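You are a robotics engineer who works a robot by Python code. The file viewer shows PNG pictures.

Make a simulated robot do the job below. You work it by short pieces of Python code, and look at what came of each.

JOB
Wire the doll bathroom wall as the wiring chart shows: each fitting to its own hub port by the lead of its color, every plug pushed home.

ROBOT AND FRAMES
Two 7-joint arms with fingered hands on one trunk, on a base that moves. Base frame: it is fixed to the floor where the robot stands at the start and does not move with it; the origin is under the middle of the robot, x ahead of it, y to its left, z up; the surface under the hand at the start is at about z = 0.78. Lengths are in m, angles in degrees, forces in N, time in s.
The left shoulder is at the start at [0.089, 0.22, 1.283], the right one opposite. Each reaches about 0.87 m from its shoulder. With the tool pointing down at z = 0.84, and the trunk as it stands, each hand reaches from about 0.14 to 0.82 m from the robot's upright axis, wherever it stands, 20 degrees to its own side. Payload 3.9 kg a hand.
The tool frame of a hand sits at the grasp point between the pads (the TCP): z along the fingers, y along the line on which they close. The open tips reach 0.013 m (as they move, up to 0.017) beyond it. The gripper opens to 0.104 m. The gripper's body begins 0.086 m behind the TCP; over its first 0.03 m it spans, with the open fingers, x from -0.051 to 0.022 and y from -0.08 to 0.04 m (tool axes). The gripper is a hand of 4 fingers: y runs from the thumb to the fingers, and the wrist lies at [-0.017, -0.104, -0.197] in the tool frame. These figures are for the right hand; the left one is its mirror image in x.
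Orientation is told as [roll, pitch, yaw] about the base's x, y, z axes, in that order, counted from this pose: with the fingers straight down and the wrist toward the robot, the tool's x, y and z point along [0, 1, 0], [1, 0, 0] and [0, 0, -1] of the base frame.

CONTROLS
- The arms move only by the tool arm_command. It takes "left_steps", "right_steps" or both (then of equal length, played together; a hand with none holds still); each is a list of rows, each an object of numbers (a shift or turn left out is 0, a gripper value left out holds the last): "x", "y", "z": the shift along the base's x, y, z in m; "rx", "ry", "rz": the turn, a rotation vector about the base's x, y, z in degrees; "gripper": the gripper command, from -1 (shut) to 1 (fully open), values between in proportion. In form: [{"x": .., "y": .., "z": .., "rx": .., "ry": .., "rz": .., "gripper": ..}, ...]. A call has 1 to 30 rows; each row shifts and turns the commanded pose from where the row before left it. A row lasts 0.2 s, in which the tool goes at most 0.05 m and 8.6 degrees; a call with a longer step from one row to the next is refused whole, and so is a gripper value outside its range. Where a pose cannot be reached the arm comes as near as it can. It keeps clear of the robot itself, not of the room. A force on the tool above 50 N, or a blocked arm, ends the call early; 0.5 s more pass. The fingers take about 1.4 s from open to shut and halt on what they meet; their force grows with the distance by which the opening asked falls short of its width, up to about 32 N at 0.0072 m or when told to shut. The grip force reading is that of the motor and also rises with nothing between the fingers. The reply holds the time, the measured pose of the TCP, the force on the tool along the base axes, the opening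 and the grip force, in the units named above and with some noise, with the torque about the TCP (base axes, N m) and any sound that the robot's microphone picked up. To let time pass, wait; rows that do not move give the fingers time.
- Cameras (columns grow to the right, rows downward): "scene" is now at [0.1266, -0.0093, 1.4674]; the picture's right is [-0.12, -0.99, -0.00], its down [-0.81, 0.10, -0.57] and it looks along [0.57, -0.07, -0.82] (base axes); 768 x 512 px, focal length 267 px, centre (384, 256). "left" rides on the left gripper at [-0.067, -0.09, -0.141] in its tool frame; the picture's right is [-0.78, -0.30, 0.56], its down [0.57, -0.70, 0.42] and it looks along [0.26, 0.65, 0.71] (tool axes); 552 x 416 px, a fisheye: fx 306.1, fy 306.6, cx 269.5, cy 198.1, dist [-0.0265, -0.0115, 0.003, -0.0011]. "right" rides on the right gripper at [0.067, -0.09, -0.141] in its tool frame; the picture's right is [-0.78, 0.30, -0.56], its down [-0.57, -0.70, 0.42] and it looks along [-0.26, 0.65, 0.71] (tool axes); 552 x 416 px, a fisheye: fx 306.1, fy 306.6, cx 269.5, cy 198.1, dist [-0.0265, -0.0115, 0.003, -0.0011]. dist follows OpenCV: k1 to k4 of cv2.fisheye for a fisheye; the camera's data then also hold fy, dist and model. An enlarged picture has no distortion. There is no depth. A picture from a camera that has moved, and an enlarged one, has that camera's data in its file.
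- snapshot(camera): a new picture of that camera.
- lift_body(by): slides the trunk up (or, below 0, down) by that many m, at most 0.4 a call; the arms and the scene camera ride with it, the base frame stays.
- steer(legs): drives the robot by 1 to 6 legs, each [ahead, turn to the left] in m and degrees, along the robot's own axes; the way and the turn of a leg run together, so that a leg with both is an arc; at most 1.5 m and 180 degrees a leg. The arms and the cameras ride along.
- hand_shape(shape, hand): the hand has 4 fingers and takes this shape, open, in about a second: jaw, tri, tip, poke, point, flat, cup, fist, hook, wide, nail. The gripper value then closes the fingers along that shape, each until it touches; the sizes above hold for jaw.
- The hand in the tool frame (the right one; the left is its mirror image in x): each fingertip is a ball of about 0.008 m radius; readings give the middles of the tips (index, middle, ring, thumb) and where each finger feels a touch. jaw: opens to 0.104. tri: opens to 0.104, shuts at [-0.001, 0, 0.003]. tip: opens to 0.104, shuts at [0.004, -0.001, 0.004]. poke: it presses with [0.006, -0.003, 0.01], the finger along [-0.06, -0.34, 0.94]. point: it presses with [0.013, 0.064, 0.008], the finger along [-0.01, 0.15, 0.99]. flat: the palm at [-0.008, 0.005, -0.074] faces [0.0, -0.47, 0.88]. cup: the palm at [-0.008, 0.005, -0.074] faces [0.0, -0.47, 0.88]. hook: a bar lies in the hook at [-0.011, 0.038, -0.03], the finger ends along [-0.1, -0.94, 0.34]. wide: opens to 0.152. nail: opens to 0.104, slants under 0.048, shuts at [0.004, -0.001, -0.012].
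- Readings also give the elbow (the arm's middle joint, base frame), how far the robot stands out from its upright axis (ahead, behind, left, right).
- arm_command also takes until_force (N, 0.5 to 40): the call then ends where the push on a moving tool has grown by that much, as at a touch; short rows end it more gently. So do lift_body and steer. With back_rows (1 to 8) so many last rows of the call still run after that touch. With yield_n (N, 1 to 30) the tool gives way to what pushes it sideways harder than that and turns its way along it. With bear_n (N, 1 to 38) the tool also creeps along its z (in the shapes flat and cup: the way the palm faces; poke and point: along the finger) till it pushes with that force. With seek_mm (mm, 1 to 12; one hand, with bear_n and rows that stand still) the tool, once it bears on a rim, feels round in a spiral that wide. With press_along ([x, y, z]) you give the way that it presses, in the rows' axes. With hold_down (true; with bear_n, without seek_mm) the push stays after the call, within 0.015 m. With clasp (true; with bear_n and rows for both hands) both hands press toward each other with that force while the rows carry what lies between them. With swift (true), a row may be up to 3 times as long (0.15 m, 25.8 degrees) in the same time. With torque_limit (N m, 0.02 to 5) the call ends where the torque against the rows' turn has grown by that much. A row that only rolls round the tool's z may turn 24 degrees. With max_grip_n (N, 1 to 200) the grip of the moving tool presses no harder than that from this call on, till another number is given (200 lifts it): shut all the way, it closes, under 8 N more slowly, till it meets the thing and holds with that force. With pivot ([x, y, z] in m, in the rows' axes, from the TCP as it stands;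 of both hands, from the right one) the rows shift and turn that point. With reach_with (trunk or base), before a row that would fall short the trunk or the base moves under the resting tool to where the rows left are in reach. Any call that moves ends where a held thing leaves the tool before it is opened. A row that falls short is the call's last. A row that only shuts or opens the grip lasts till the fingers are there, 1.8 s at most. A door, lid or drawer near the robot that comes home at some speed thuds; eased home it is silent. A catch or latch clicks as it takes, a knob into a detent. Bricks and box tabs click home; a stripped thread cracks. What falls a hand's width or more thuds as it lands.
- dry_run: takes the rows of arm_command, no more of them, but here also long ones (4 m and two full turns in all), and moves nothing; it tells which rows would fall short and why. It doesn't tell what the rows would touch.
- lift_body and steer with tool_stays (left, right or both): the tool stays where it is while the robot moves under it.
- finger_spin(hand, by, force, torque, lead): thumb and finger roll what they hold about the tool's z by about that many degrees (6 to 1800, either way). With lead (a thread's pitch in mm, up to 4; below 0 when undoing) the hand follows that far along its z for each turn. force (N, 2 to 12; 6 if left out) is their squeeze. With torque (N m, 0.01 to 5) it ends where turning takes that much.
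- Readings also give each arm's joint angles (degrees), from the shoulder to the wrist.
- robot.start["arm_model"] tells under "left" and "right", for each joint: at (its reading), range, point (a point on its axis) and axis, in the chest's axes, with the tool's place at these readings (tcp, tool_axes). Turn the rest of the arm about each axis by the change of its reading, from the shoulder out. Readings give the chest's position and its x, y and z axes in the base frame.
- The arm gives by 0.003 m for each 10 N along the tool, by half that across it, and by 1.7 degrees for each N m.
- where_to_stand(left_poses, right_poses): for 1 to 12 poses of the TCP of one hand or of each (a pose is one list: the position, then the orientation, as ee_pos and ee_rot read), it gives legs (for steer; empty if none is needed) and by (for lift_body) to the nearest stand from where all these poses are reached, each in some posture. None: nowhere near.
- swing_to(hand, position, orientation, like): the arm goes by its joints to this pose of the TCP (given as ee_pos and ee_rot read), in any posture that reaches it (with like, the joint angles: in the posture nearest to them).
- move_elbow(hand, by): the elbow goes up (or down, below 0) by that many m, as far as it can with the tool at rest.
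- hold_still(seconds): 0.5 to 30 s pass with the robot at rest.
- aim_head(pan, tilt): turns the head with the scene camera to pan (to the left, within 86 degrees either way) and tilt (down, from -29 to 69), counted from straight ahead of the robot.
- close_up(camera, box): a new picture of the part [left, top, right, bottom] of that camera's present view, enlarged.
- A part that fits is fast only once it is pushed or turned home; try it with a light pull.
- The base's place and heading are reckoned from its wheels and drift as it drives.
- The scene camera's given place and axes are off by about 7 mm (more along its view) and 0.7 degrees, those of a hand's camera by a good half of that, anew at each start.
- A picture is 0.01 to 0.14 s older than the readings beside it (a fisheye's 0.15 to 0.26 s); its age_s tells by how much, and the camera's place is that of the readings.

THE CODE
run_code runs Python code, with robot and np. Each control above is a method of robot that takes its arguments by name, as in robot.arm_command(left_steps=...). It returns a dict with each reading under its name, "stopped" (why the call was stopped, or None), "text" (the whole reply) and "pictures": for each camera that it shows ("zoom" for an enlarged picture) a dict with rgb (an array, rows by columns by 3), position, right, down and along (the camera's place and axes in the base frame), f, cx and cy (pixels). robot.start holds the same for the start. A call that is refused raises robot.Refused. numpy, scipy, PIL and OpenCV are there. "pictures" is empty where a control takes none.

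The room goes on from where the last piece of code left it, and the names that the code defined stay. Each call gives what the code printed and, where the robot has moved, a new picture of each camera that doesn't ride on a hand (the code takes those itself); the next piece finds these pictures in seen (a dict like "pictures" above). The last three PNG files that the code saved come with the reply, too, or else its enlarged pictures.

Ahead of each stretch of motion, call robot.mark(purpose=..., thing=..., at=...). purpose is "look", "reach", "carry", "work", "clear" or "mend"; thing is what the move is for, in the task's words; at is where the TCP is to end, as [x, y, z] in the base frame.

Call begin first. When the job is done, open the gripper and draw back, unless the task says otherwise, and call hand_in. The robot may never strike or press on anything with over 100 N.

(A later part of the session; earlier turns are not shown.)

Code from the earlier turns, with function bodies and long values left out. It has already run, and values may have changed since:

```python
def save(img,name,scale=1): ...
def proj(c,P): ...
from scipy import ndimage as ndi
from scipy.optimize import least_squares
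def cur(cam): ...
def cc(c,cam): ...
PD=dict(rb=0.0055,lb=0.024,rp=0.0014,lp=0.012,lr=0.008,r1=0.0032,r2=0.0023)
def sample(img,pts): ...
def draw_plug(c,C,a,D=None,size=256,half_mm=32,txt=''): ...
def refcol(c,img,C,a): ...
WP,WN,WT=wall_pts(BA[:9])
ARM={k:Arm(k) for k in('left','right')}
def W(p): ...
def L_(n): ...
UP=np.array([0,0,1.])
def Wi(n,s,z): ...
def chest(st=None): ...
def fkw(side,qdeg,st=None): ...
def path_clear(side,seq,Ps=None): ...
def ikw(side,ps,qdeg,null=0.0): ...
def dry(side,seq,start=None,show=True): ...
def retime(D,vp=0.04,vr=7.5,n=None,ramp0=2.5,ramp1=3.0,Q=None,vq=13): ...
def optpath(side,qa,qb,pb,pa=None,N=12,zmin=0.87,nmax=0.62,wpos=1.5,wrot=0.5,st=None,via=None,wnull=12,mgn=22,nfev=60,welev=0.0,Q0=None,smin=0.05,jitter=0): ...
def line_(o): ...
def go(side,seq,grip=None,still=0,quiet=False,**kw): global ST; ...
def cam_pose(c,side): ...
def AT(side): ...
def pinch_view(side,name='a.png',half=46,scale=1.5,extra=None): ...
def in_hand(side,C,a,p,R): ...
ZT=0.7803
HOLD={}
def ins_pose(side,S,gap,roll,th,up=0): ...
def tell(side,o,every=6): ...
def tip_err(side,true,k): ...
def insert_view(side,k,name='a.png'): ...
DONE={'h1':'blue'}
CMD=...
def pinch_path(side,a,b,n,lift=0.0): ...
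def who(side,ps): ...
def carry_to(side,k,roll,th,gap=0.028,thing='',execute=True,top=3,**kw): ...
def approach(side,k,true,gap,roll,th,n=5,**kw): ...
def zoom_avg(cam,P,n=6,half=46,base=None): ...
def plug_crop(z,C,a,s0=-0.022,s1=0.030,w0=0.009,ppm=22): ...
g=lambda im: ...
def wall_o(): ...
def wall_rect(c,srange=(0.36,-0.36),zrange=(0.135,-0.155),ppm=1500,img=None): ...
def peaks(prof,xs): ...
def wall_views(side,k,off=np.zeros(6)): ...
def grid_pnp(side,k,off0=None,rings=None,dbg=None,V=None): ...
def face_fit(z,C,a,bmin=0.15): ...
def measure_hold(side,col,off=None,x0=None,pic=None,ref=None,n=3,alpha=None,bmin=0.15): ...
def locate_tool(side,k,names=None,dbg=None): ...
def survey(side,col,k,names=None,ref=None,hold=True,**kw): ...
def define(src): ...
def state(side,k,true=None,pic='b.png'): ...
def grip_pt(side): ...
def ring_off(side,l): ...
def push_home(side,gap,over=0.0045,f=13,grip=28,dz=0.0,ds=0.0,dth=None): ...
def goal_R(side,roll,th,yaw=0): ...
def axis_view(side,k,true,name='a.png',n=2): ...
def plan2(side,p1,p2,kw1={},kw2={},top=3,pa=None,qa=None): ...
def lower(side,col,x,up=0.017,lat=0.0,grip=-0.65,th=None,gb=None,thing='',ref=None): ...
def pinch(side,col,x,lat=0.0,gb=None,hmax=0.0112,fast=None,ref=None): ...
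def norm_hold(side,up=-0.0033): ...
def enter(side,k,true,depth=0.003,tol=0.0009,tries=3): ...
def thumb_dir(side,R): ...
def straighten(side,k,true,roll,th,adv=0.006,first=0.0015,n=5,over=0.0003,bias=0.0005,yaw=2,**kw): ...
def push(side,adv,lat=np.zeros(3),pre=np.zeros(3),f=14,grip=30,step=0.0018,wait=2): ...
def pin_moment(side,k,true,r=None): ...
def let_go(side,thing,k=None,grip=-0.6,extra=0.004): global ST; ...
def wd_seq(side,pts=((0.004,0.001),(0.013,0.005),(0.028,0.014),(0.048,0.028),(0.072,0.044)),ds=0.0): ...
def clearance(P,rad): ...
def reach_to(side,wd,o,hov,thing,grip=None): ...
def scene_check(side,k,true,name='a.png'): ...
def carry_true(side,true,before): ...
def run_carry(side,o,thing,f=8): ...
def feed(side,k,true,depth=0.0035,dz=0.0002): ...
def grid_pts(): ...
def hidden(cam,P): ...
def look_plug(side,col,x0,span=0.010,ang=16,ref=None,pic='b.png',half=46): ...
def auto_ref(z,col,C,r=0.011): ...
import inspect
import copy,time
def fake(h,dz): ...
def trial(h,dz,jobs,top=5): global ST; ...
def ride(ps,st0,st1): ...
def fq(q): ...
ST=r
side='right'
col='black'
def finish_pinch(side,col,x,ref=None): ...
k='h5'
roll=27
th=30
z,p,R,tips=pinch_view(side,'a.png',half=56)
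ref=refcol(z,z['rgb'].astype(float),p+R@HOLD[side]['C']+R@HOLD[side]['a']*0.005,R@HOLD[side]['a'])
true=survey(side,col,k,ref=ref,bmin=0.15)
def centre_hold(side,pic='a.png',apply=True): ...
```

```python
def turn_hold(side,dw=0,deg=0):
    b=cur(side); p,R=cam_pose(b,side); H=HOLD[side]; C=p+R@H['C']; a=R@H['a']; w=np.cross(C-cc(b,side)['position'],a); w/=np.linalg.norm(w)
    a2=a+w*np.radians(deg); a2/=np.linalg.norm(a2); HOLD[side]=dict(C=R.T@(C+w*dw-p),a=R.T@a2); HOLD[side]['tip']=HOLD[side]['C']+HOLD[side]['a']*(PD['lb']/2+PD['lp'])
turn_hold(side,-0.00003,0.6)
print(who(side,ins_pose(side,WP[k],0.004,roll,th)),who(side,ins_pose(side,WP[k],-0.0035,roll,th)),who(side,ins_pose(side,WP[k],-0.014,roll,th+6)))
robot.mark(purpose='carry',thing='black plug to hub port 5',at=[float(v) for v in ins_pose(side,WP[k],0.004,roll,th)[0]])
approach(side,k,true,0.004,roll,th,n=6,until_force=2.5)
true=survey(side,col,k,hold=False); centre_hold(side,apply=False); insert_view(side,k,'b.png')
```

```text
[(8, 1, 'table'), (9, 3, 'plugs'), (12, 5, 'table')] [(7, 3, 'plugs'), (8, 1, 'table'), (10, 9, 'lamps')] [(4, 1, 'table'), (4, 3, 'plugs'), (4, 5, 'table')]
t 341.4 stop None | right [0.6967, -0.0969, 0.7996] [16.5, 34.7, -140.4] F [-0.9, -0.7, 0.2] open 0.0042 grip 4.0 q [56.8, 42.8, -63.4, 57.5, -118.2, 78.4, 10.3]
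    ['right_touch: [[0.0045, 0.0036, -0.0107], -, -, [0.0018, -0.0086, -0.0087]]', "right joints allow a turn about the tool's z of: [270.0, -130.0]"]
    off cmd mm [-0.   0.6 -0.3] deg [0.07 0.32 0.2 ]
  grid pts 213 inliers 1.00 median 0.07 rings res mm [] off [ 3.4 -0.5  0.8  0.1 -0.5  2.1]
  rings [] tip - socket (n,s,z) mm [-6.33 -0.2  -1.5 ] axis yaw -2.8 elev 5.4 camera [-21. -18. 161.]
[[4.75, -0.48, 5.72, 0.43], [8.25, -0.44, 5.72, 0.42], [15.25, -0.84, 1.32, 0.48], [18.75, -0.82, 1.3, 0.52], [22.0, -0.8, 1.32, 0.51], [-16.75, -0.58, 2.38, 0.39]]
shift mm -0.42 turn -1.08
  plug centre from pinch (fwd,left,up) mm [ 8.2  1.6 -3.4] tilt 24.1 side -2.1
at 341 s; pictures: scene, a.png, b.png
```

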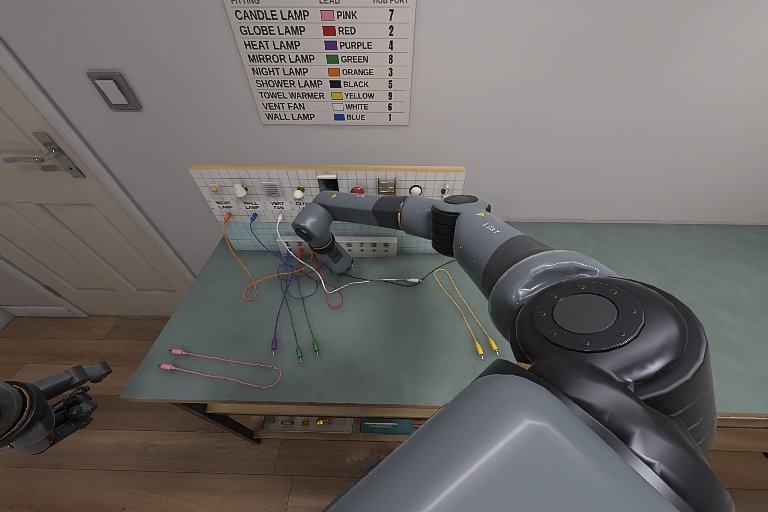

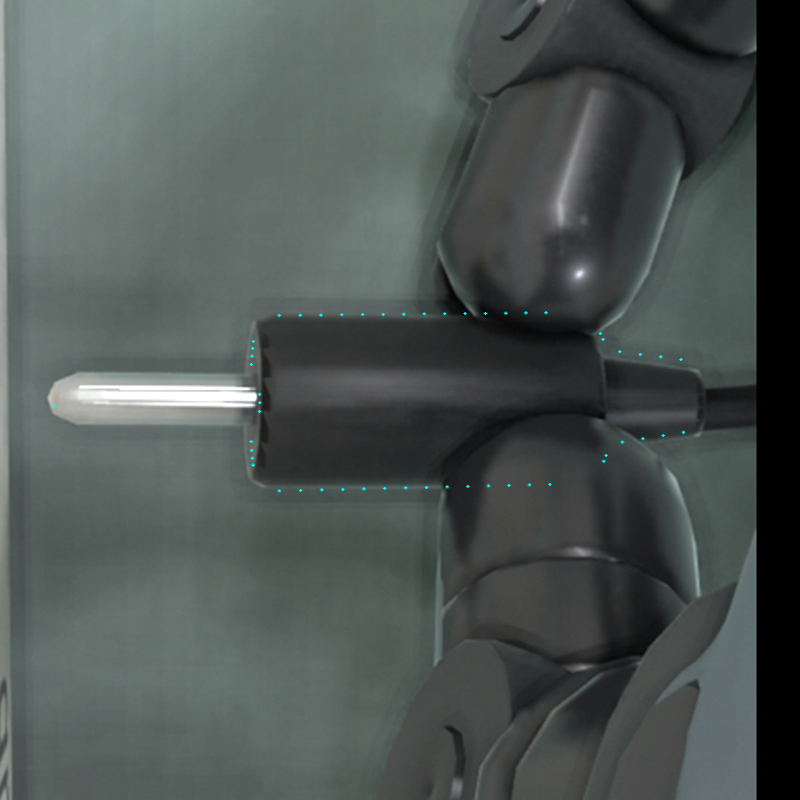

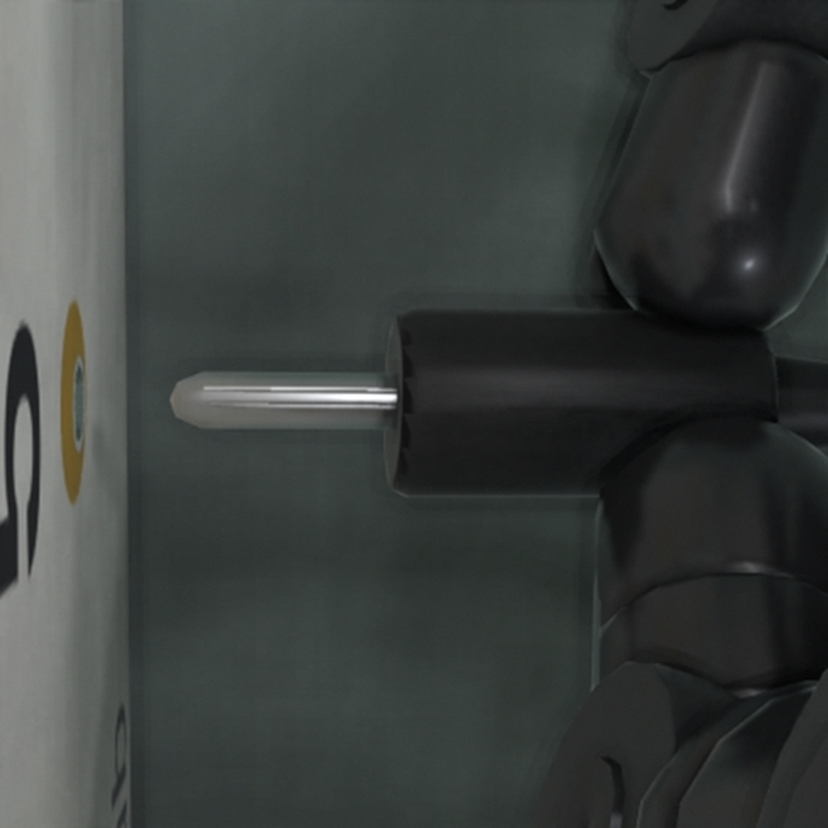

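```python
turn_hold(side,-0.00045,0.0)
scene_check(side,k,true,'a.png'); b=cc(cur('left'),'left'); print(proj(b,WP[k]),(WP[k]-b['position'])@b['along']); save(b['rgb'],'b.png',1.3)
true=survey(side,col,k,hold=False)
```

```text
[[414.3233 483.4559]] 0.298905907178706
  grid pts 212 inliers 1.00 median 0.07 rings res mm [] off [ 3.4 -0.5  0.8  0.1 -0.5  2.1]
  rings [] tip - socket (n,s,z) mm [-6.31  0.25 -1.45] axis yaw -2.8 elev 5.4 camera [-21. -18. 161.]
at 341 s; pictures: a.png, b.png
```

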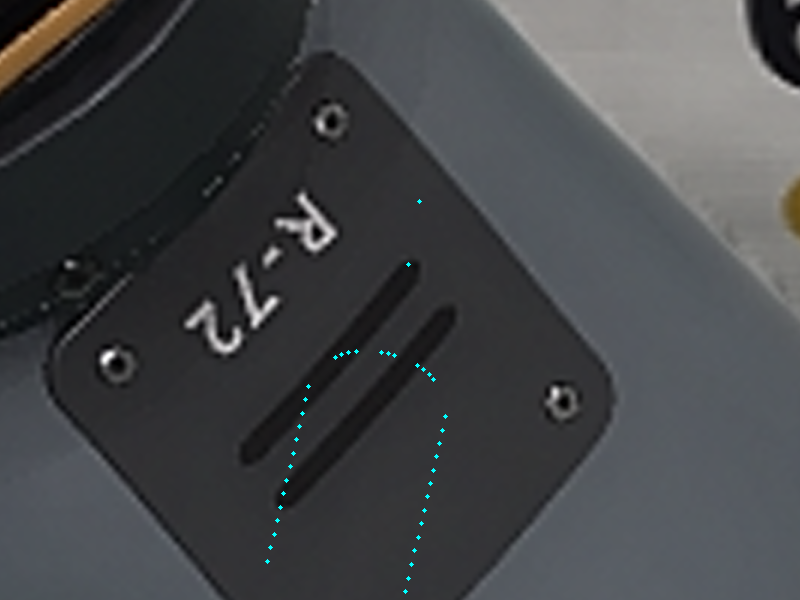

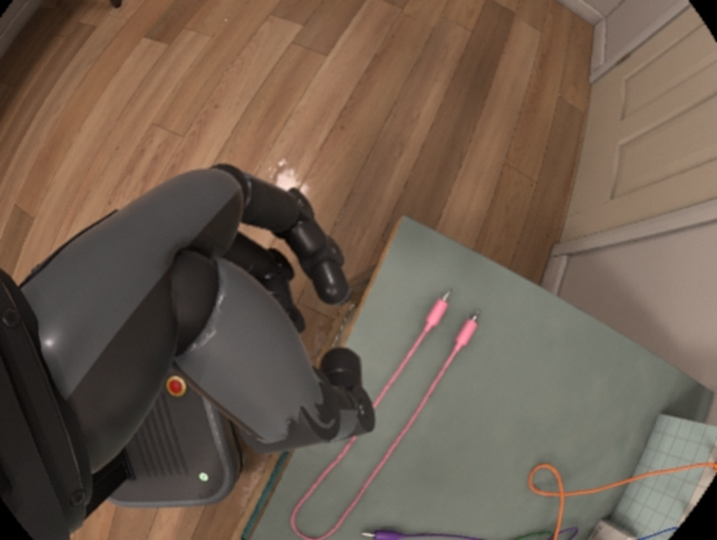

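```python
robot.mark(purpose='work',thing='black plug into hub port 5',at=[float(v) for v in ins_pose(side,WP[k],-0.014,roll,th+5)[0]])
e=tip_err(side,true,k); p0,R_0=CMD[side]; lat=-WT*(e[1]-0.0001)+UP*(0.0006-e[2]); a0=-e[0]-0.0022
go(side,[(p0+lat*0.7+WN*a0*0.4,R_0),(p0+lat+WN*a0*0.8,R_0),(p0+lat+WN*a0,R_0)],until_force=2.2)
true=survey(side,col,k,hold=False); centre_hold(side,apply=False); insert_view(side,k,'b.png')
```

```text
t 342.2 stop None | right [0.7006, -0.099, 0.8002] [16.5, 34.7, -140.4] F [0.4, 0.4, 0.0] open 0.0042 grip 3.3 q [57.1, 42.6, -63.3, 56.6, -118.1, 78.4, 9.6]
    ['right_touch: [[0.0056, 0.0018, -0.0098], -, -, [0.0014, -0.0081, -0.009]]', "right joints allow a turn about the tool's z of: [280.0, -130.0]"]
    off cmd mm [ 0.2  0.3 -1.8] deg [0.07 0.32 0.2 ]
  grid pts 211 inliers 0.96 median 0.09 rings res mm [] off [ 4.  -0.8  1.5  0.6 -1.2 -1. ]
  (locator not trusted)
  rings [] tip - socket (n,s,z) mm [1.99 0.69 1.45] axis yaw -2.9 elev 5.4 camera [-12. -18. 164.]
[[4.75, 0.02, 5.7, 0.46], [8.25, 0.02, 5.7, 0.45], [15.25, -0.36, 1.32, 0.54], [18.75, -0.32, 1.32, 0.56], [22.0, 0.12, 1.76, 0.54], [-16.75, -0.24, 2.48, 0.44]]
shift mm -0.05 turn 0.43
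  plug centre from pinch (fwd,left,up) mm [ 8.2  1.7 -3.5] tilt 23.6 side -0.7
at 342 s; pictures: scene, a.png, b.png
```

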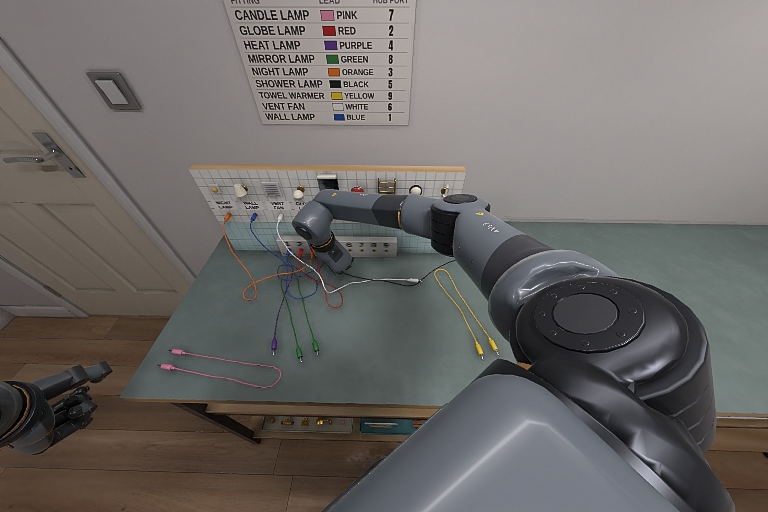

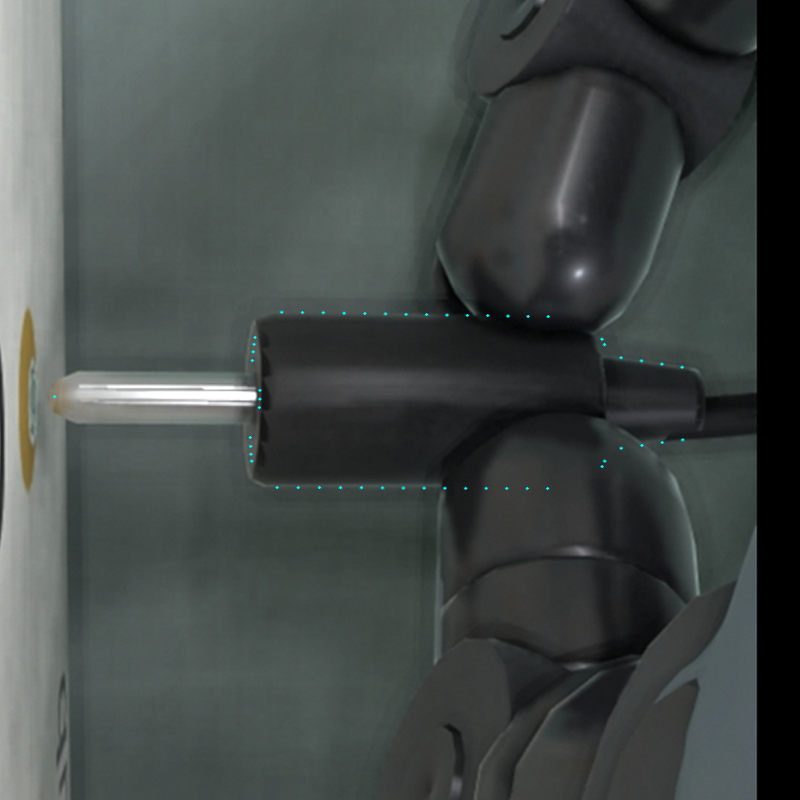

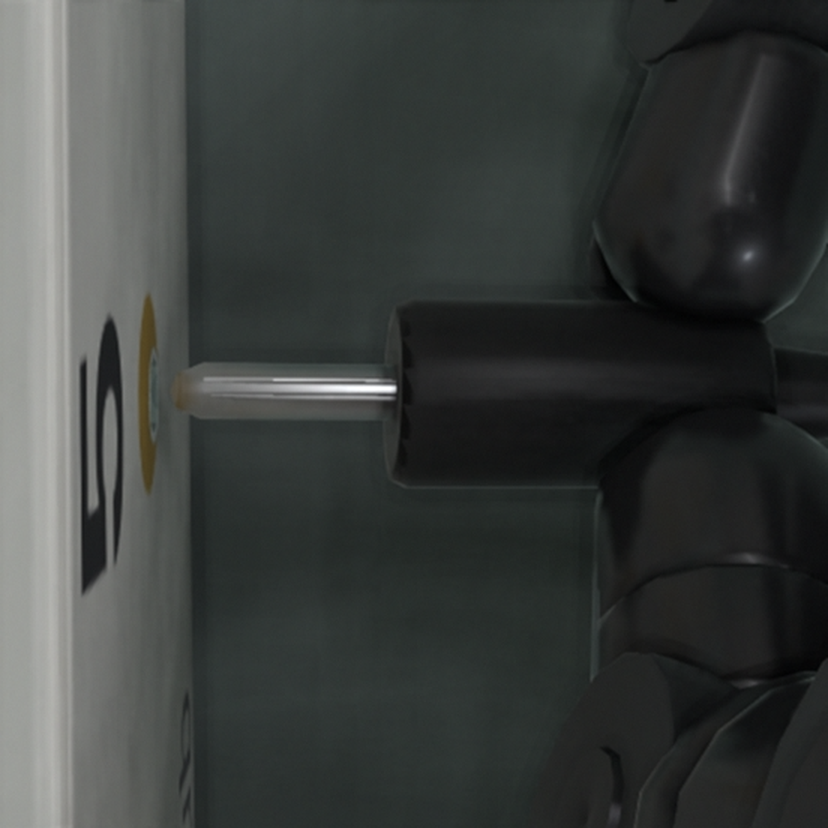

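```python
define(inspect.getsource(locate_tool).replace("if np.linalg.norm(off[:3])>0.004:","if np.linalg.norm(off[:3])>TRUST:")); TRUST=0.006
for i in range(2): true=survey(side,col,k,hold=False)
```

```text
grid pts 210 inliers 0.96 median 0.09 rings res mm [] off [ 4.  -0.8  1.5  0.6 -1.3 -1. ]
  rings [] tip - socket (n,s,z) mm [-1.95 -0.15  0.37] axis yaw -2.8 elev 5.4 camera [-16. -19. 163.]
  grid pts 211 inliers 0.96 median 0.09 rings res mm [] off [ 4.  -0.8  1.5  0.6 -1.3 -1. ]
  rings [] tip - socket (n,s,z) mm [-1.95 -0.15  0.37] axis yaw -2.8 elev 5.4 camera [-16. -19. 163.]
at 342 s; pictures: 2174_zoom.png, 2175_zoom.png, 2176_zoom.png
```

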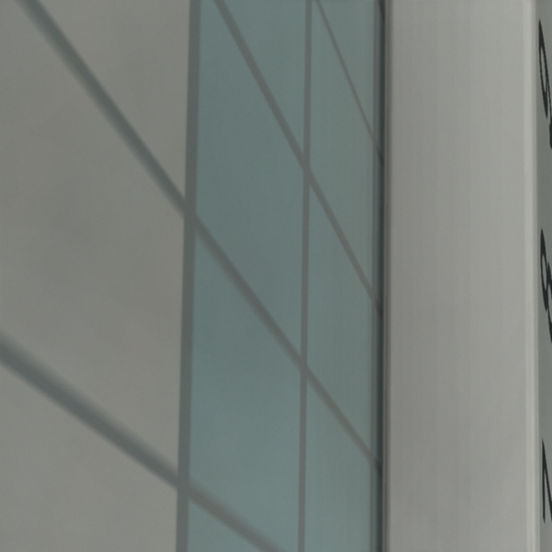

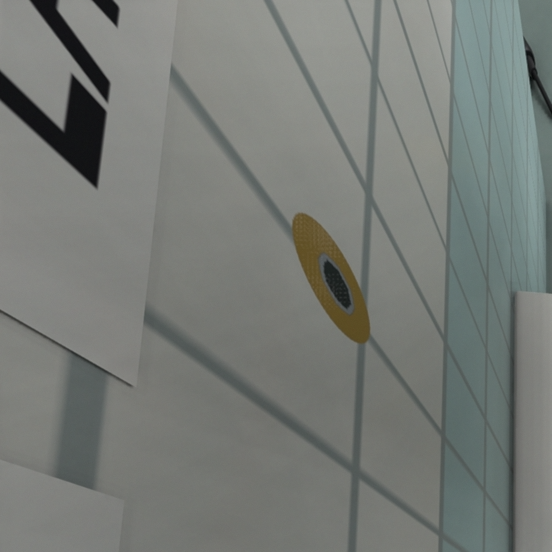

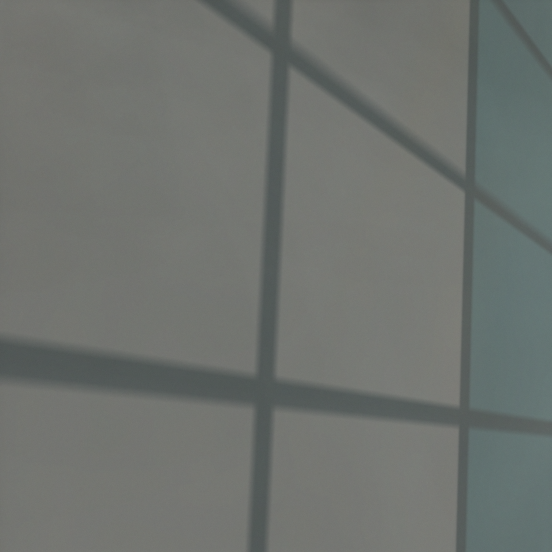

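```python
e=tip_err(side,true,k); p0,R_0=CMD[side]; lat=WT*0.0002+UP*0.0001; tot=0.0035-e[0]
go(side,[(p0+lat+WN*tot*i/4,R_0) for i in(1,2,3,4)],until_force=2.2)
true=state(side,k,pic='b.png'); axis_view(side,k,true)
```

```text
t 343.2 stop None | right [0.7036, -0.1016, 0.8011] [16.5, 34.7, -140.3] F [-0.4, 0.1, -0.3] open 0.0042 grip 3.5 q [57.1, 42.5, -63.3, 55.8, -118.0, 78.1, 8.9]
    ['right_touch: [[0.0046, 0.0034, -0.0098], -, -, [0.0021, -0.0076, -0.0089]]', "right joints allow a turn about the tool's z of: [280.0, -130.0]"]
    off cmd mm [-1.9 -0.3 -1. ] deg [0.07 0.32 0.3 ]
  grid pts 217 inliers 0.92 median 0.11 rings res mm [] off [ 3.4  0.5 -0.4 -1.4 -1.3  1.1]
  free-hold tip [1.81 0.07 1.57] grip point [-32.01   1.73  -1.67] F(n,s,z) [-0.4 -0.1 -0.3] [(9, 3, 'plugs'), (10, 1, 'table'), (11, 9, 'lamps')]
  index, thumb [array([-31.9,  -9.7,  -5.4]), array([-31.4,  10.3,   6.4])]
at 343 s; pictures: scene, b.png, a.png
```

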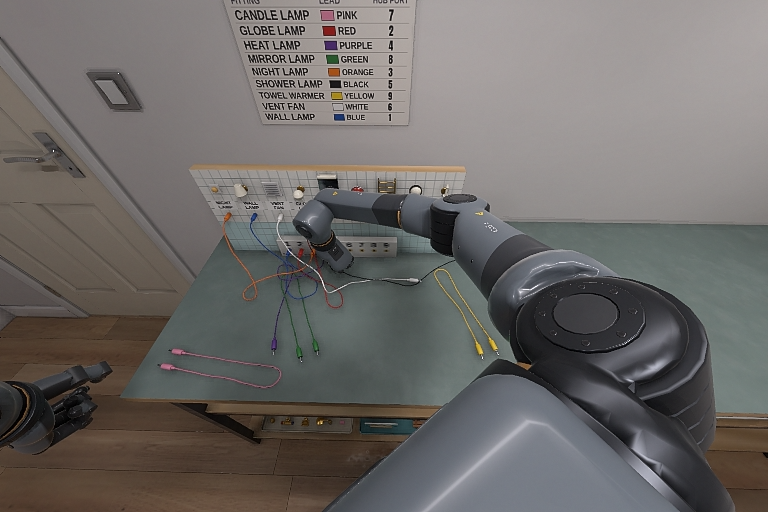

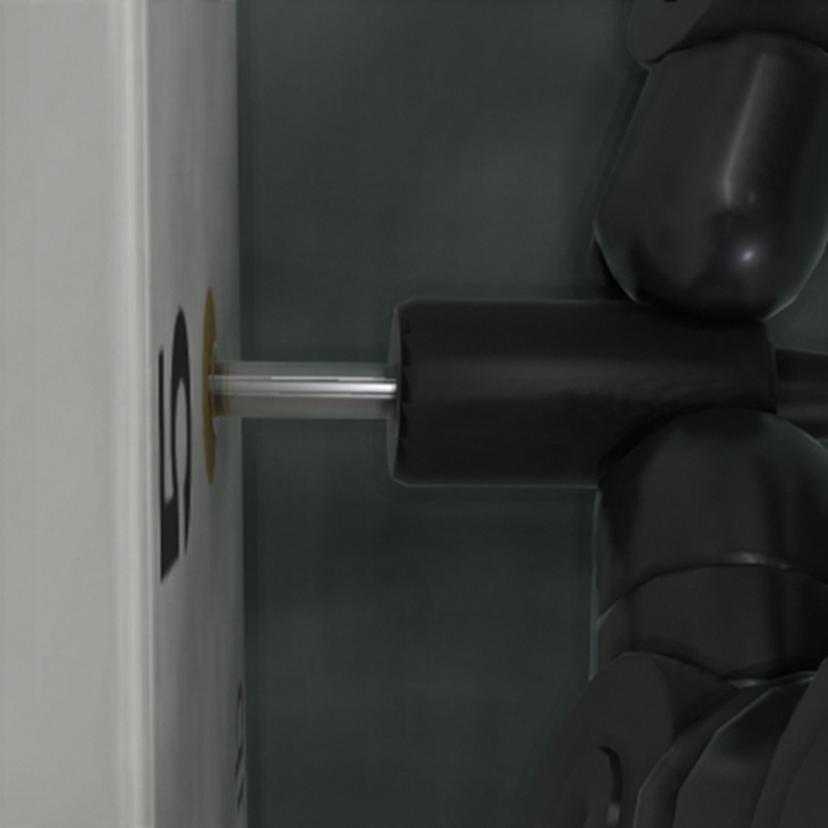

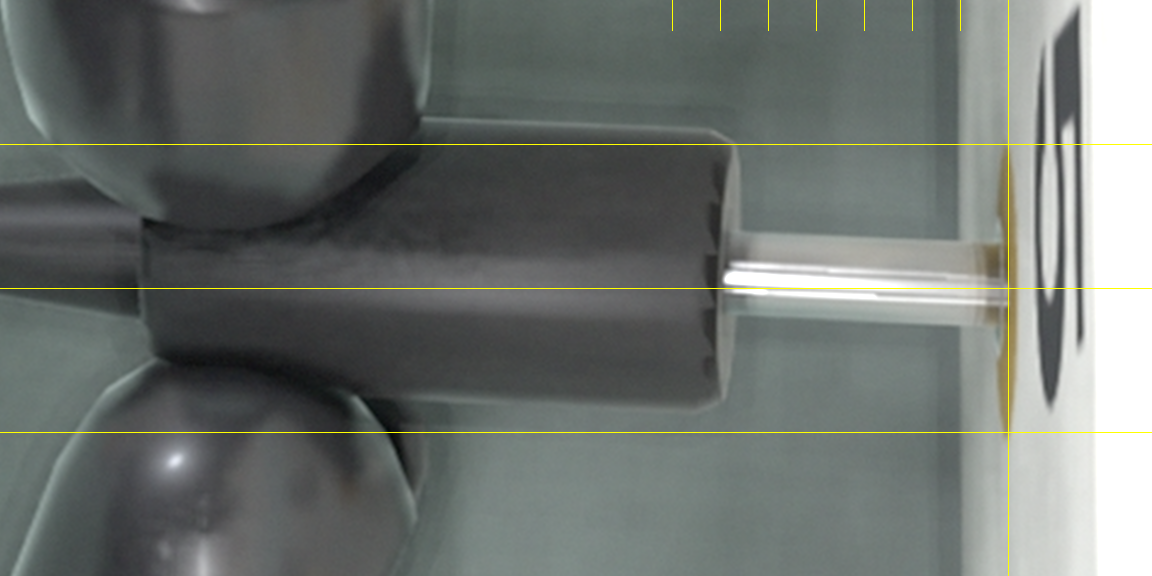

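```python
straighten(side,k,true,roll,th+3.5,adv=0.004,first=0.001,n=4,over=0.0005,bias=0.0002,yaw=0,until_force=6.5)
true=state(side,k,pic=None); axis_view(side,k,true); pin_moment(side,k,true)
```

```text
t 344.4 stop None | right [0.7076, -0.1029, 0.8042] [20.2, 36.2, -140.0] F [-2.0, 1.2, -1.4] open 0.0044 grip 7.8 q [57.4, 42.8, -64.1, 57.0, -120.4, 77.3, 13.0]
    ['right_touch: [[0.0047, 0.0031, -0.0071], -, -, [0.0018, -0.0082, -0.008]]', "right joints allow a turn about the tool's z of: [210.0, -130.0]"]
    off cmd mm [-1.5  1.8 -0.3] deg [0.07 0.17 0.06]
  grid pts 222 inliers 0.91 median 0.11 rings res mm [-0.06  0.09 -0.02  0.18 -0.02  0.15] off [ 0.8  1.  -0.3 -0.   1.  -1.3]
  free-hold tip [ 7.75 -1.8   5.33] grip point [-25.78   0.87   0.2 ] F(n,s,z) [-2.3  0.3 -1.4] [(11, 1, 'table'), (11, 3, 'plugs'), (13, 5, 'table')]
  index, thumb [array([-27. , -10.7,  -3.5]), array([-26.6,   9.8,   7.3])]
  F [-2.3  0.3 -1.4] moment on pin (n,s,z) [-0.003 -0.016  0.021] -> shift ds -0.8 dz -0.5 mm
at 344 s; pictures: scene, a.png
```

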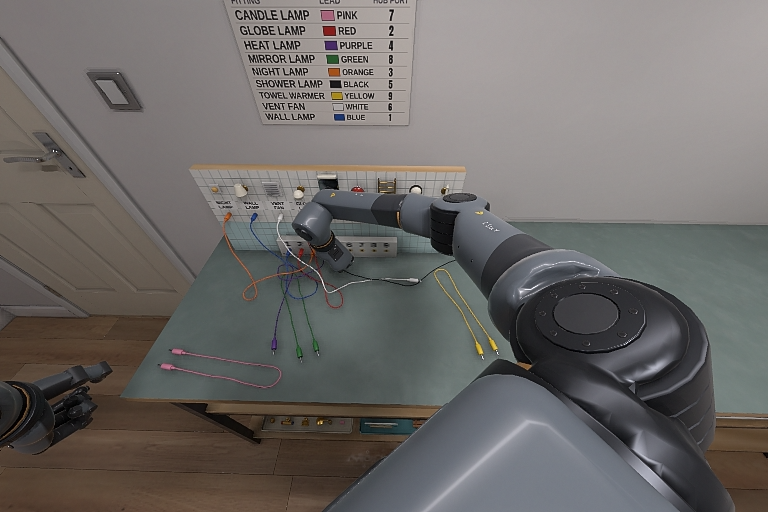

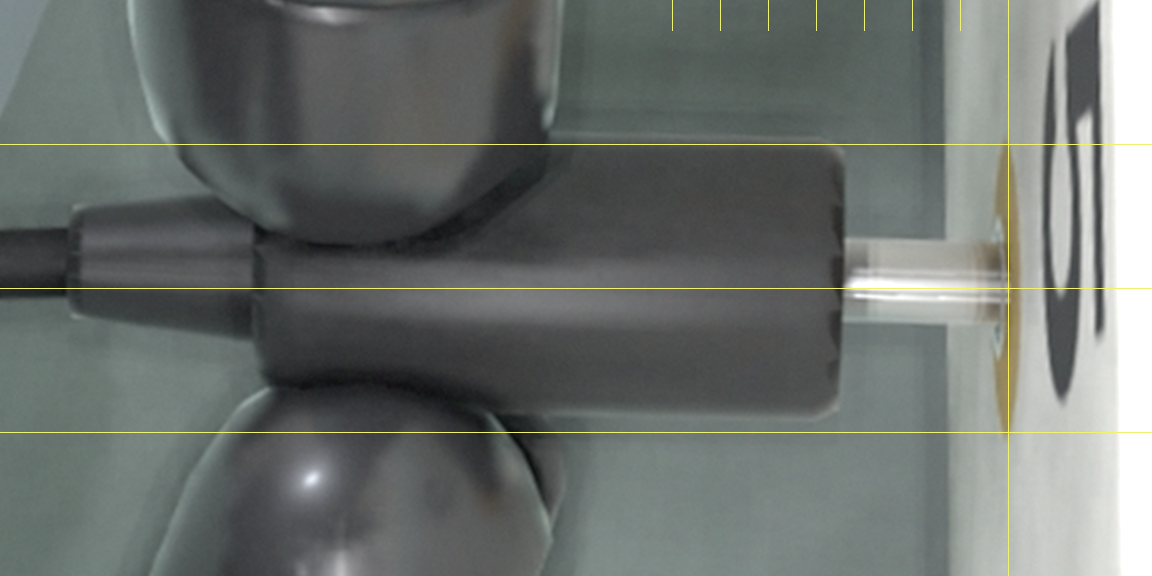

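```python
td=thumb_dir(side,true[1]); print(W(td))
r=push(side,0.009,lat=td*0.0017,pre=td*0.0001,grip=21,f=10); print([l for l in r['text'].split('\n') if 'sound' in l or 'heard' in l])
true=state(side,k,pic=None); axis_view(side,k,true); pin_moment(side,k,true)
```

```text
[-0.      0.8898  0.4564]
t 346.7 stop stopped in row 7 (right hand): the force on the tool changed by as much as was asked; the commanded pose now lies on the row's line, as far along as the tool got | right [0.7145, -0.106, 0.8033] [20.2, 36.1, -140.1] F [-3.2, 0.3, -1.4] open 0.0025 grip 20.5 q [57.9, 42.1, -64.1, 55.2, -120.5, 77.0, 12.2]
    ['right_touch: [[0.0057, 0.0046, -0.0083], -, -, [-0.0004, -0.0062, -0.0096]]', "right joints allow a turn about the tool's z of: [210.0, -130.0]", "stopped in row 7 (right hand): the force on the tool changed by as much as was asked; the commanded pose now lies on the row's line, as far along as the tool got"]
    off cmd mm [0. 0. 0.] deg [0. 0. 0.]
  torque [0.02, 0.03, -0.02]
[]
  grid pts 215 inliers 0.93 median 0.10 rings res mm [-0.05  0.21 -0.02  0.35] off [ 1.6  0.3 -0.3 -1.  -1.  -1.5]
  free-hold tip [13.31 -1.24  5.75] grip point [-20.18   1.54   0.5 ] F(n,s,z) [-3.  -1.  -1.4] [(7, 3, 'hub'), (11, 9, 'lamps'), (12, 1, 'table')]
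  index, thumb [array([-21.4, -10. ,  -3.2]), array([-24.4,   9.3,   7.1])]
  F [-3.  -1.  -1.4] moment on pin (n,s,z) [-0.009  0.033  0.016] -> shift ds -0.6 dz 0.9 mm
at 347 s; pictures: scene, a.png
```

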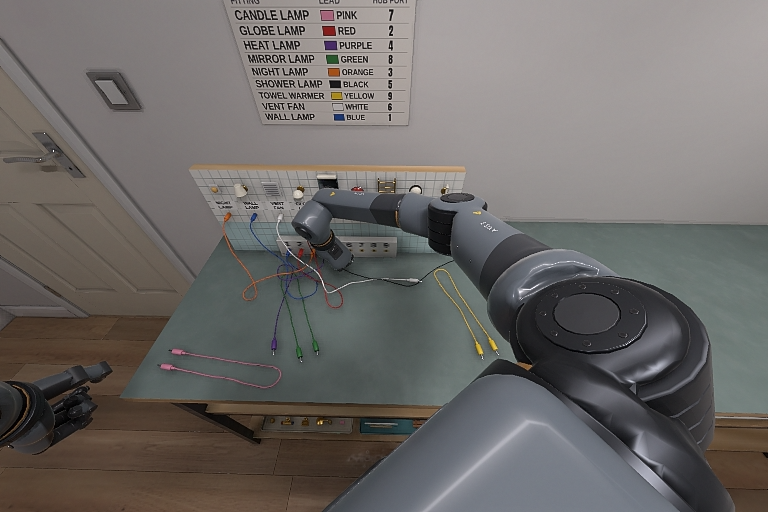

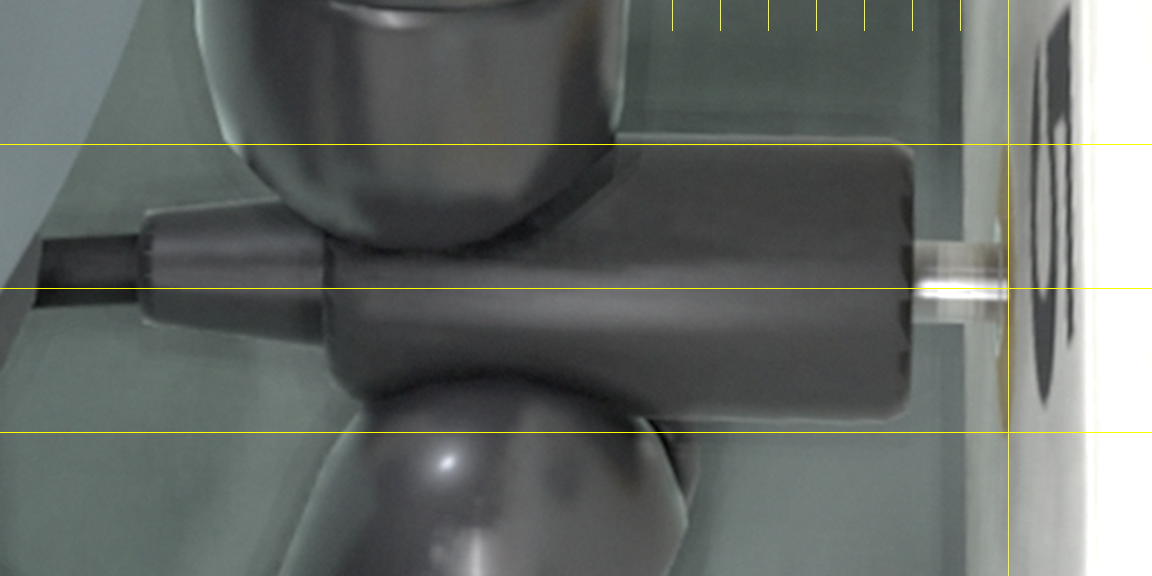

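```python
r=push(side,0.011,lat=td*0.0008+UP*0.0004,grip=21,f=14,wait=0)
true=state(side,k,pic=None); axis_view(side,k,true); pin_moment(side,k,true)
```

```text
t 348.4 stop None | right [0.7176, -0.1074, 0.8042] [20.0, 36.0, -140.2] F [-14.9, 2.9, -4.4] open 0.0027 grip 21.2 q [58.3, 41.3, -63.9, 52.9, -120.0, 76.9, 10.6]
    ['right_touch: [[0.0056, 0.0035, -0.0081], -, -, [-0.0006, -0.0048, -0.0082]]', "right joints allow a turn about the tool's z of: [210.0, -130.0]", 'heard: snap']
    off cmd mm [-7.2  2.4  0.1] deg [0.06 0.18 0.02]
  torque [0.03, -0.04, -0.07]
  grid pts 153 inliers 0.94 median 0.11 rings res mm [] off [ 2.7 -0.4  1.7 -0.4 -1.  -1.2]
  free-hold tip [17.72 -1.59  6.32] grip point [-15.8    1.16   1.19] F(n,s,z) [-14.8  -3.4  -4.4] [(2, 3, 'hub'), (6, 9, 'lamps'), (12, 1, 'table')]
  index, thumb [array([-16.3,  -9.6,  -3.1]), array([-20. ,   8.9,   6.7])]
  F [-14.8  -3.4  -4.4] moment on pin (n,s,z) [-0.003  0.025  0.05 ] -> shift ds -2.0 dz 0.7 mm
at 348 s; pictures: scene, a.png
```

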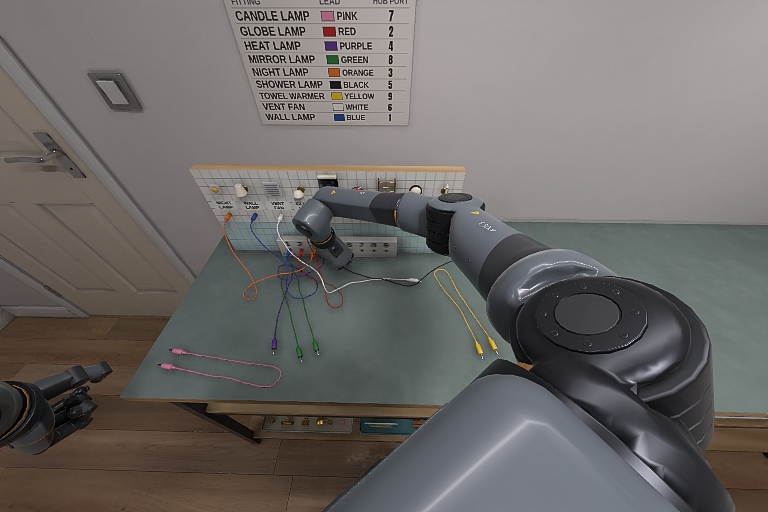

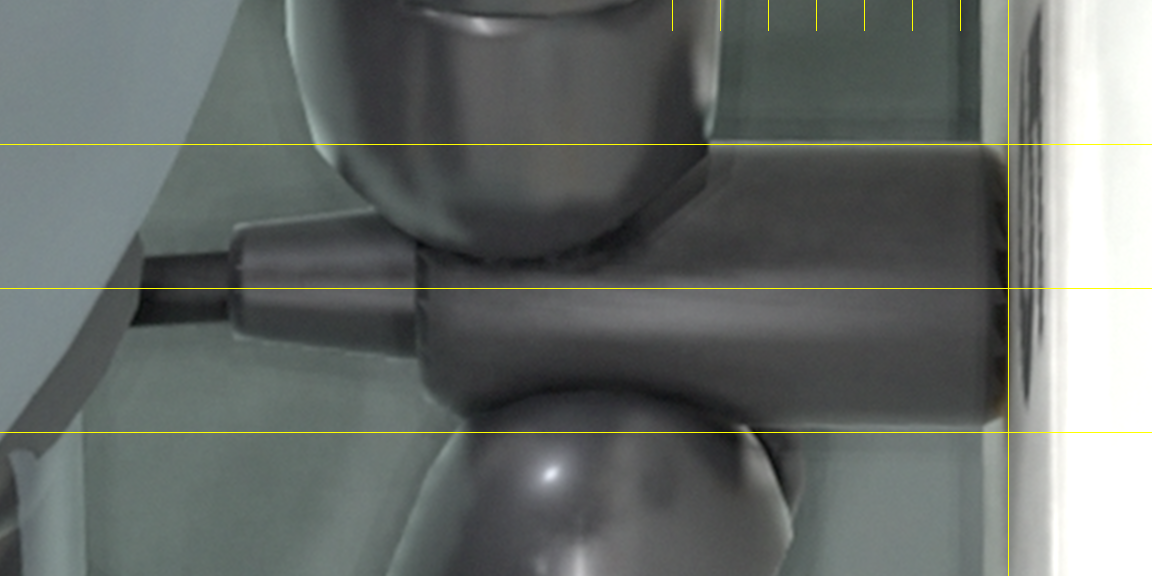

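```python
DONE['h5']='black'; let_go(side,'black plug in hub port 5')
b=cc(cur('right'),'right'); print(proj(b,Wi(0.76,-0.25,ZT))); u,v=proj(b,Wi(0.74,-0.25,ZT))[0]
save(b['rgb'],'a.png',1.5)
```

```text
t 349.8 stop None | right [0.7132, -0.1064, 0.8048] [20.3, 36.2, -139.9] F [1.2, -0.7, 0.1] open 0.0216 grip 0.2 q [57.8, 42.5, -64.2, 55.8, -120.4, 77.0, 12.3]
    ["right joints allow a turn about the tool's z of: [210.0, -130.0]"]
[[ 203.5021 -105.9316]]
at 350 s; pictures: scene, b.png, a.png
```

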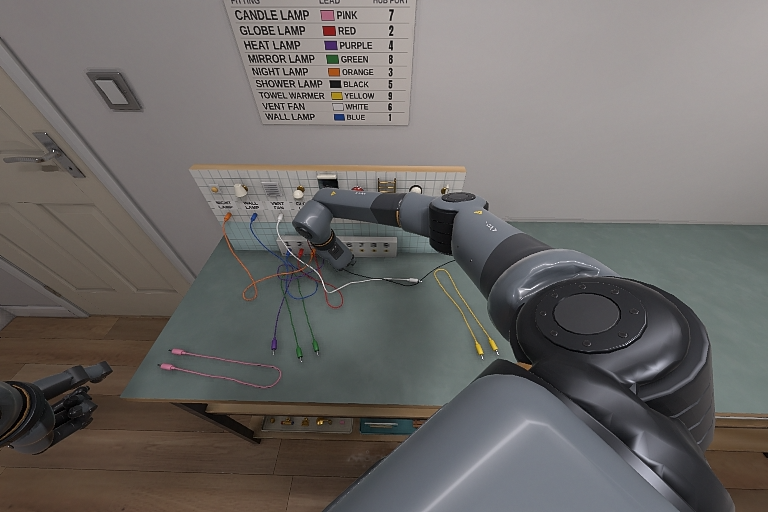

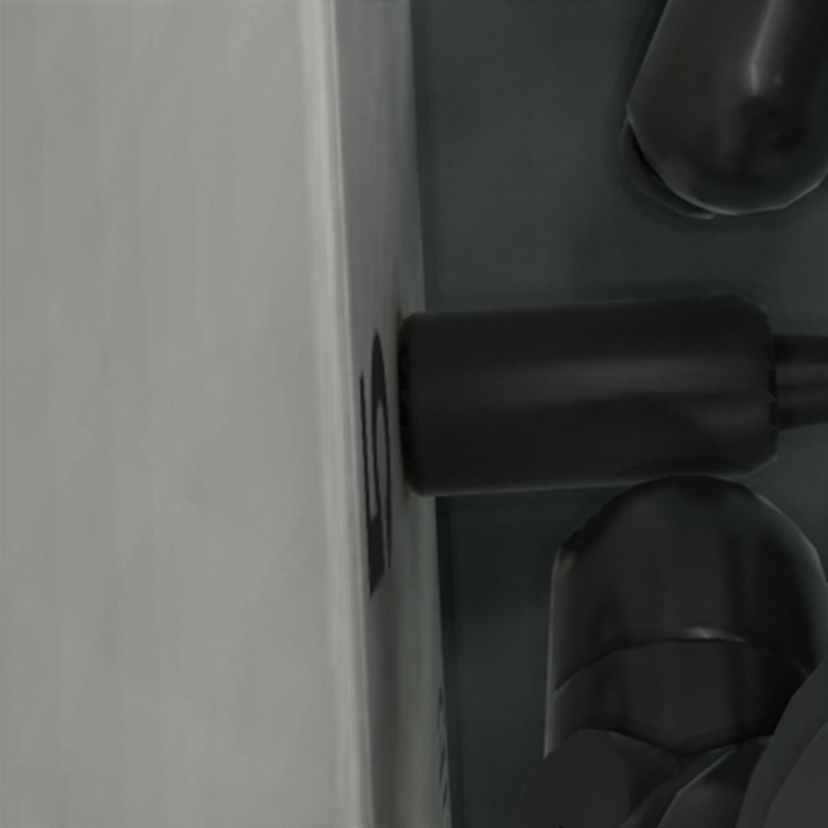

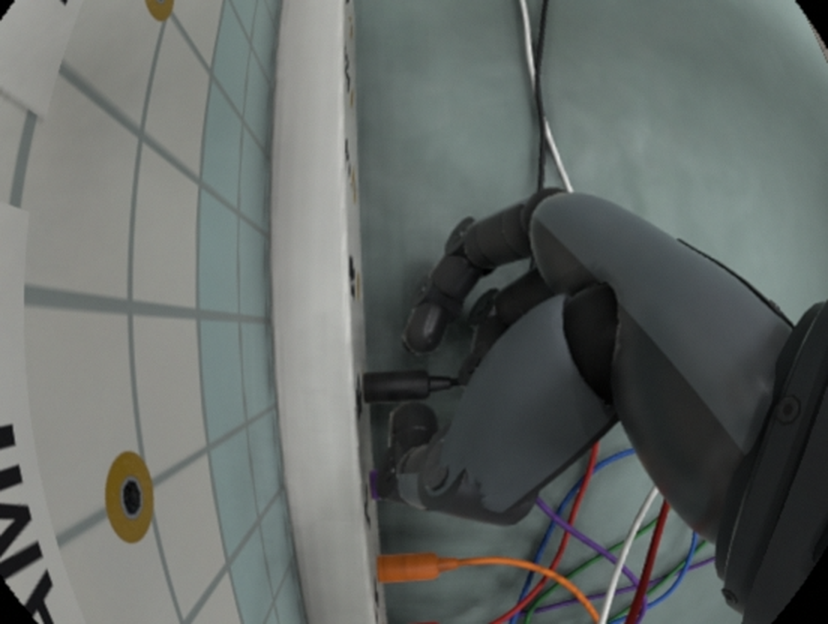

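```python
print(robot.start['right_joint angles'],robot.start['right_ee_pos'],robot.start['right_elbow'])
p0,R_0=CMD[side]; wd=[(p0-WN*b+UP*u-WT*u*0.45,R_0) for b,u in((0.004,0.001),(0.013,0.005),(0.028,0.014),(0.048,0.028),(0.072,0.044))]
print([who(side,w_)[0] for w_ in wd]); qa=ikw(side,wd[-1],ST['right_joint angles'])[0]; print(qa.round())
def fq(q):
    p,R,P=fkw('right',q); r=np.hypot(*p[:2]); A_=ARM['right']; mg=np.degrees(np.minimum(np.radians(q)-A_.lim[:,0],A_.lim[:,1]-np.radians(q))); pc=chest()[0].T@p
    return np.r_[(q-qa)/40,max(0,0.97-p[2])/0.005,max(0,r-0.52)/0.005,np.maximum(0,20-mg)/3,max(0,pc[1]+0.24)/0.01,max(0,np.hypot(*P[3][:2])-0.5)/0.01]
qp=least_squares(fq,qa).x; print(qp.round())
for h in(37,10,-20,-45,-65):
    p,R,P=fkw('right',qp,fake(h,-0.06)); a=R@AT('right'); print('   ',h,W(p).round(3),'head %.0f elev %.0f'%(np.degrees(np.arctan2(a@WT,a@WN)),np.degrees(np.arcsin(a[2]))),'elbow',W(P[3]).round(2),'wrist',W(P[5]).round(2),min(path_clear('right',[(p,R)],[P]).items(),key=lambda a:a[1]))
park=fkw('right',qp)[:2]; o=optpath('right',qa,qp,park,pa=wd[-1],zmin=0.90,nmax=0.62); print(line_(o)); tell('right',o,12)
rows=wd+retime(o['seq'],Q=o['Q'],ramp0=1.0,ramp1=3); print(len(rows)); dry('right',rows)
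```

```text
[-10.4, 93.5, 29.1, 109.1, -91.6, 71.6, -161.1] [0.4882, -0.3606, 1.1966] [0.0818, -0.5118, 1.2981]
[(9, 3, 'hub'), (15, 1, 'table'), (24, 1, 'table'), (38, 1, 'table'), (54, 1, 'table')]
[  56.   53.  -64.   81. -119.   85.   25.]
[  96.   67. -103.  112.  -95.   95.   33.]
    37 [0.513 0.086 0.97 ] head 9 elev 7 elbow [ 0.48 -0.14  1.31] wrist [0.42 0.16 1.16] ('table', 0.185)
    10 [ 0.496 -0.156  0.97 ] head -18 elev 7 elbow [ 0.37 -0.35  1.31] wrist [ 0.45 -0.05  1.16] ('table', 0.185)
    -20 [ 0.352 -0.383  0.97 ] head -48 elev 7 elbow [ 0.14 -0.48  1.31] wrist [ 0.36 -0.26  1.16] ('table', 0.185)
    -45 [ 0.157 -0.496  0.97 ] head -73 elev 7 elbow [-0.07 -0.5   1.31] wrist [ 0.22 -0.39  1.16] ('table', 0.185)
    -65 [-0.022 -0.519  0.97 ] head -93 elev 7 elbow [-0.24 -0.44  1.31] wrist [ 0.07 -0.44  1.16] ('table', 0.185)
('cost 1.3 mg 6 rows 9 simerr 0.000', [73, 67, -76, 112, -106, 109, 30], [65, 65, -66, 112, -110, 114, 28], 0.054)
cost 1.26 margin 6 {'wall': 0.089, 'lamps': 0.068, 'hub': 0.081, 'room': 0.274, 'table': 0.054, 'plugs': 0.065}
     [0.621 0.165 0.858] head -5 elev 7 [  56   53  -64   81 -119   85   25]
     [0.61  0.178 0.911] head 1 elev 13 [  63   55  -67   88 -121   91   27]
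     [0.593 0.168 0.924] head 7 elev 16 [  65   57  -71   95 -122   93   27]
     [0.573 0.146 0.928] head 12 elev 15 [  66   62  -74  102 -120   94   26]
     [0.545 0.12  0.946] head 12 elev 11 [  68   66  -74  108 -114   97   26]
     [0.51  0.087 0.983] head 9 elev 7 [  73   67  -76  112 -106  109   30]
13
every row is in reach
at 350 s; pictures: scene
```

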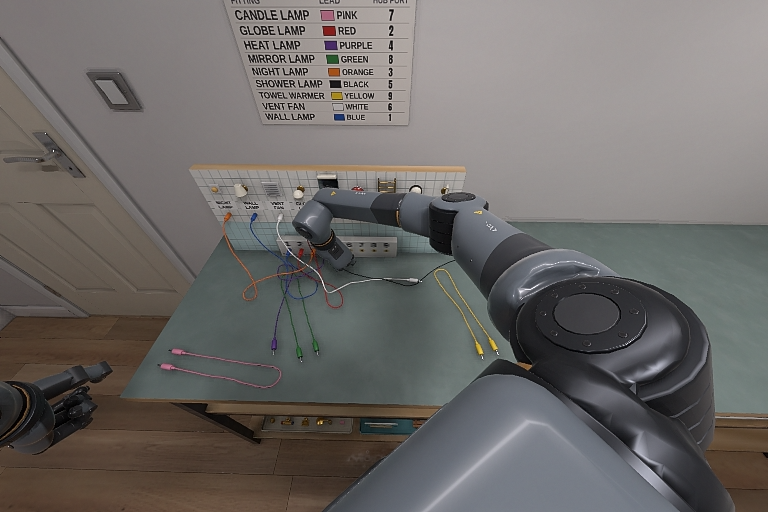

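```python
def fq(q):
    p,R,P=fkw('right',q); r=np.hypot(*p[:2]); A_=ARM['right']; mg=np.degrees(np.minimum(np.radians(q)-A_.lim[:,0],A_.lim[:,1]-np.radians(q))); pc=chest()[0].T@p
    return np.r_[(q-qa)/[15,40,15,60,25,15,25],max(0,0.95-p[2])/0.005,max(0,r-0.54)/0.005,np.maximum(0,20-mg)/3,max(0,pc[1]+0.24)/0.01]
qp=least_squares(fq,qa).x; print(qp.round())
park=fkw('right',qp)[:2]; o=optpath('right',qa,qp,park,pa=wd[-1],zmin=0.89,nmax=0.62); print(line_(o)); tell('right',o,12)
for h in(37,10,-20,-45,-65):
    p,R,P=fkw('right',o['qend'],fake(h,-0.06)); a=R@AT('right'); print('   ',h,W(p).round(3),'head %.0f elev %.0f'%(np.degrees(np.arctan2(a@WT,a@WN)),np.degrees(np.arcsin(a[2]))),'elbow',W(P[3]).round(2),'wrist',W(P[5]).round(2),min(path_clear('right',[(p,R)],[P]).items(),key=lambda a:a[1]))
rows=wd+retime(o['seq'],Q=o['Q'],ramp0=1.0,ramp1=3); print(len(rows)); dry('right',rows)
```

```text
[  57.   79.  -63.  122. -115.   88.   26.]
('cost 0.1 mg 22 rows 7 simerr 0.000', [55, 79, -60, 122, -116, 89, 26], [55, 79, -60, 122, -116, 89, 26], 0.054)
cost 0.06 margin 22 {'wall': 0.089, 'lamps': 0.068, 'hub': 0.081, 'room': 0.274, 'table': 0.054, 'plugs': 0.065}
     [0.621 0.165 0.858] head -5 elev 7 [  56   53  -64   81 -119   85   25]
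     [0.609 0.157 0.903] head -2 elev 9 [  57   59  -63   91 -117   88   25]
     [0.59  0.142 0.923] head 2 elev 10 [  57   65  -62   99 -117   89   25]
     [0.569 0.126 0.936] head 5 elev 10 [  56   69  -61  107 -116   89   26]
     [0.549 0.11  0.948] head 9 elev 12 [  55   74  -61  115 -116   89   26]
     [0.528 0.095 0.962] head 12 elev 13 [  55   79  -60  122 -116   89   26]
    37 [0.531 0.099 0.95 ] head 12 elev 13 elbow [ 0.47 -0.24  1.21] wrist [0.42 0.09 1.15] ('table', 0.154)
    10 [ 0.518 -0.153  0.95 ] head -15 elev 13 elbow [ 0.31 -0.43  1.21] wrist [ 0.42 -0.11  1.15] ('table', 0.154)
    -20 [ 0.372 -0.391  0.95 ] head -45 elev 13 elbow [ 0.05 -0.52  1.21] wrist [ 0.31 -0.31  1.15] ('table', 0.154)
    -45 [ 0.172 -0.512  0.95 ] head -70 elev 13 elbow [-0.18 -0.5   1.21] wrist [ 0.15 -0.41  1.15] ('table', 0.154)
    -65 [-0.013 -0.54   0.95 ] head -90 elev 13 elbow [-0.33 -0.41  1.21] wrist [ 0.   -0.43  1.15] ('table', 0.154)
11
every row is in reach
at 350 s; pictures: scene
```

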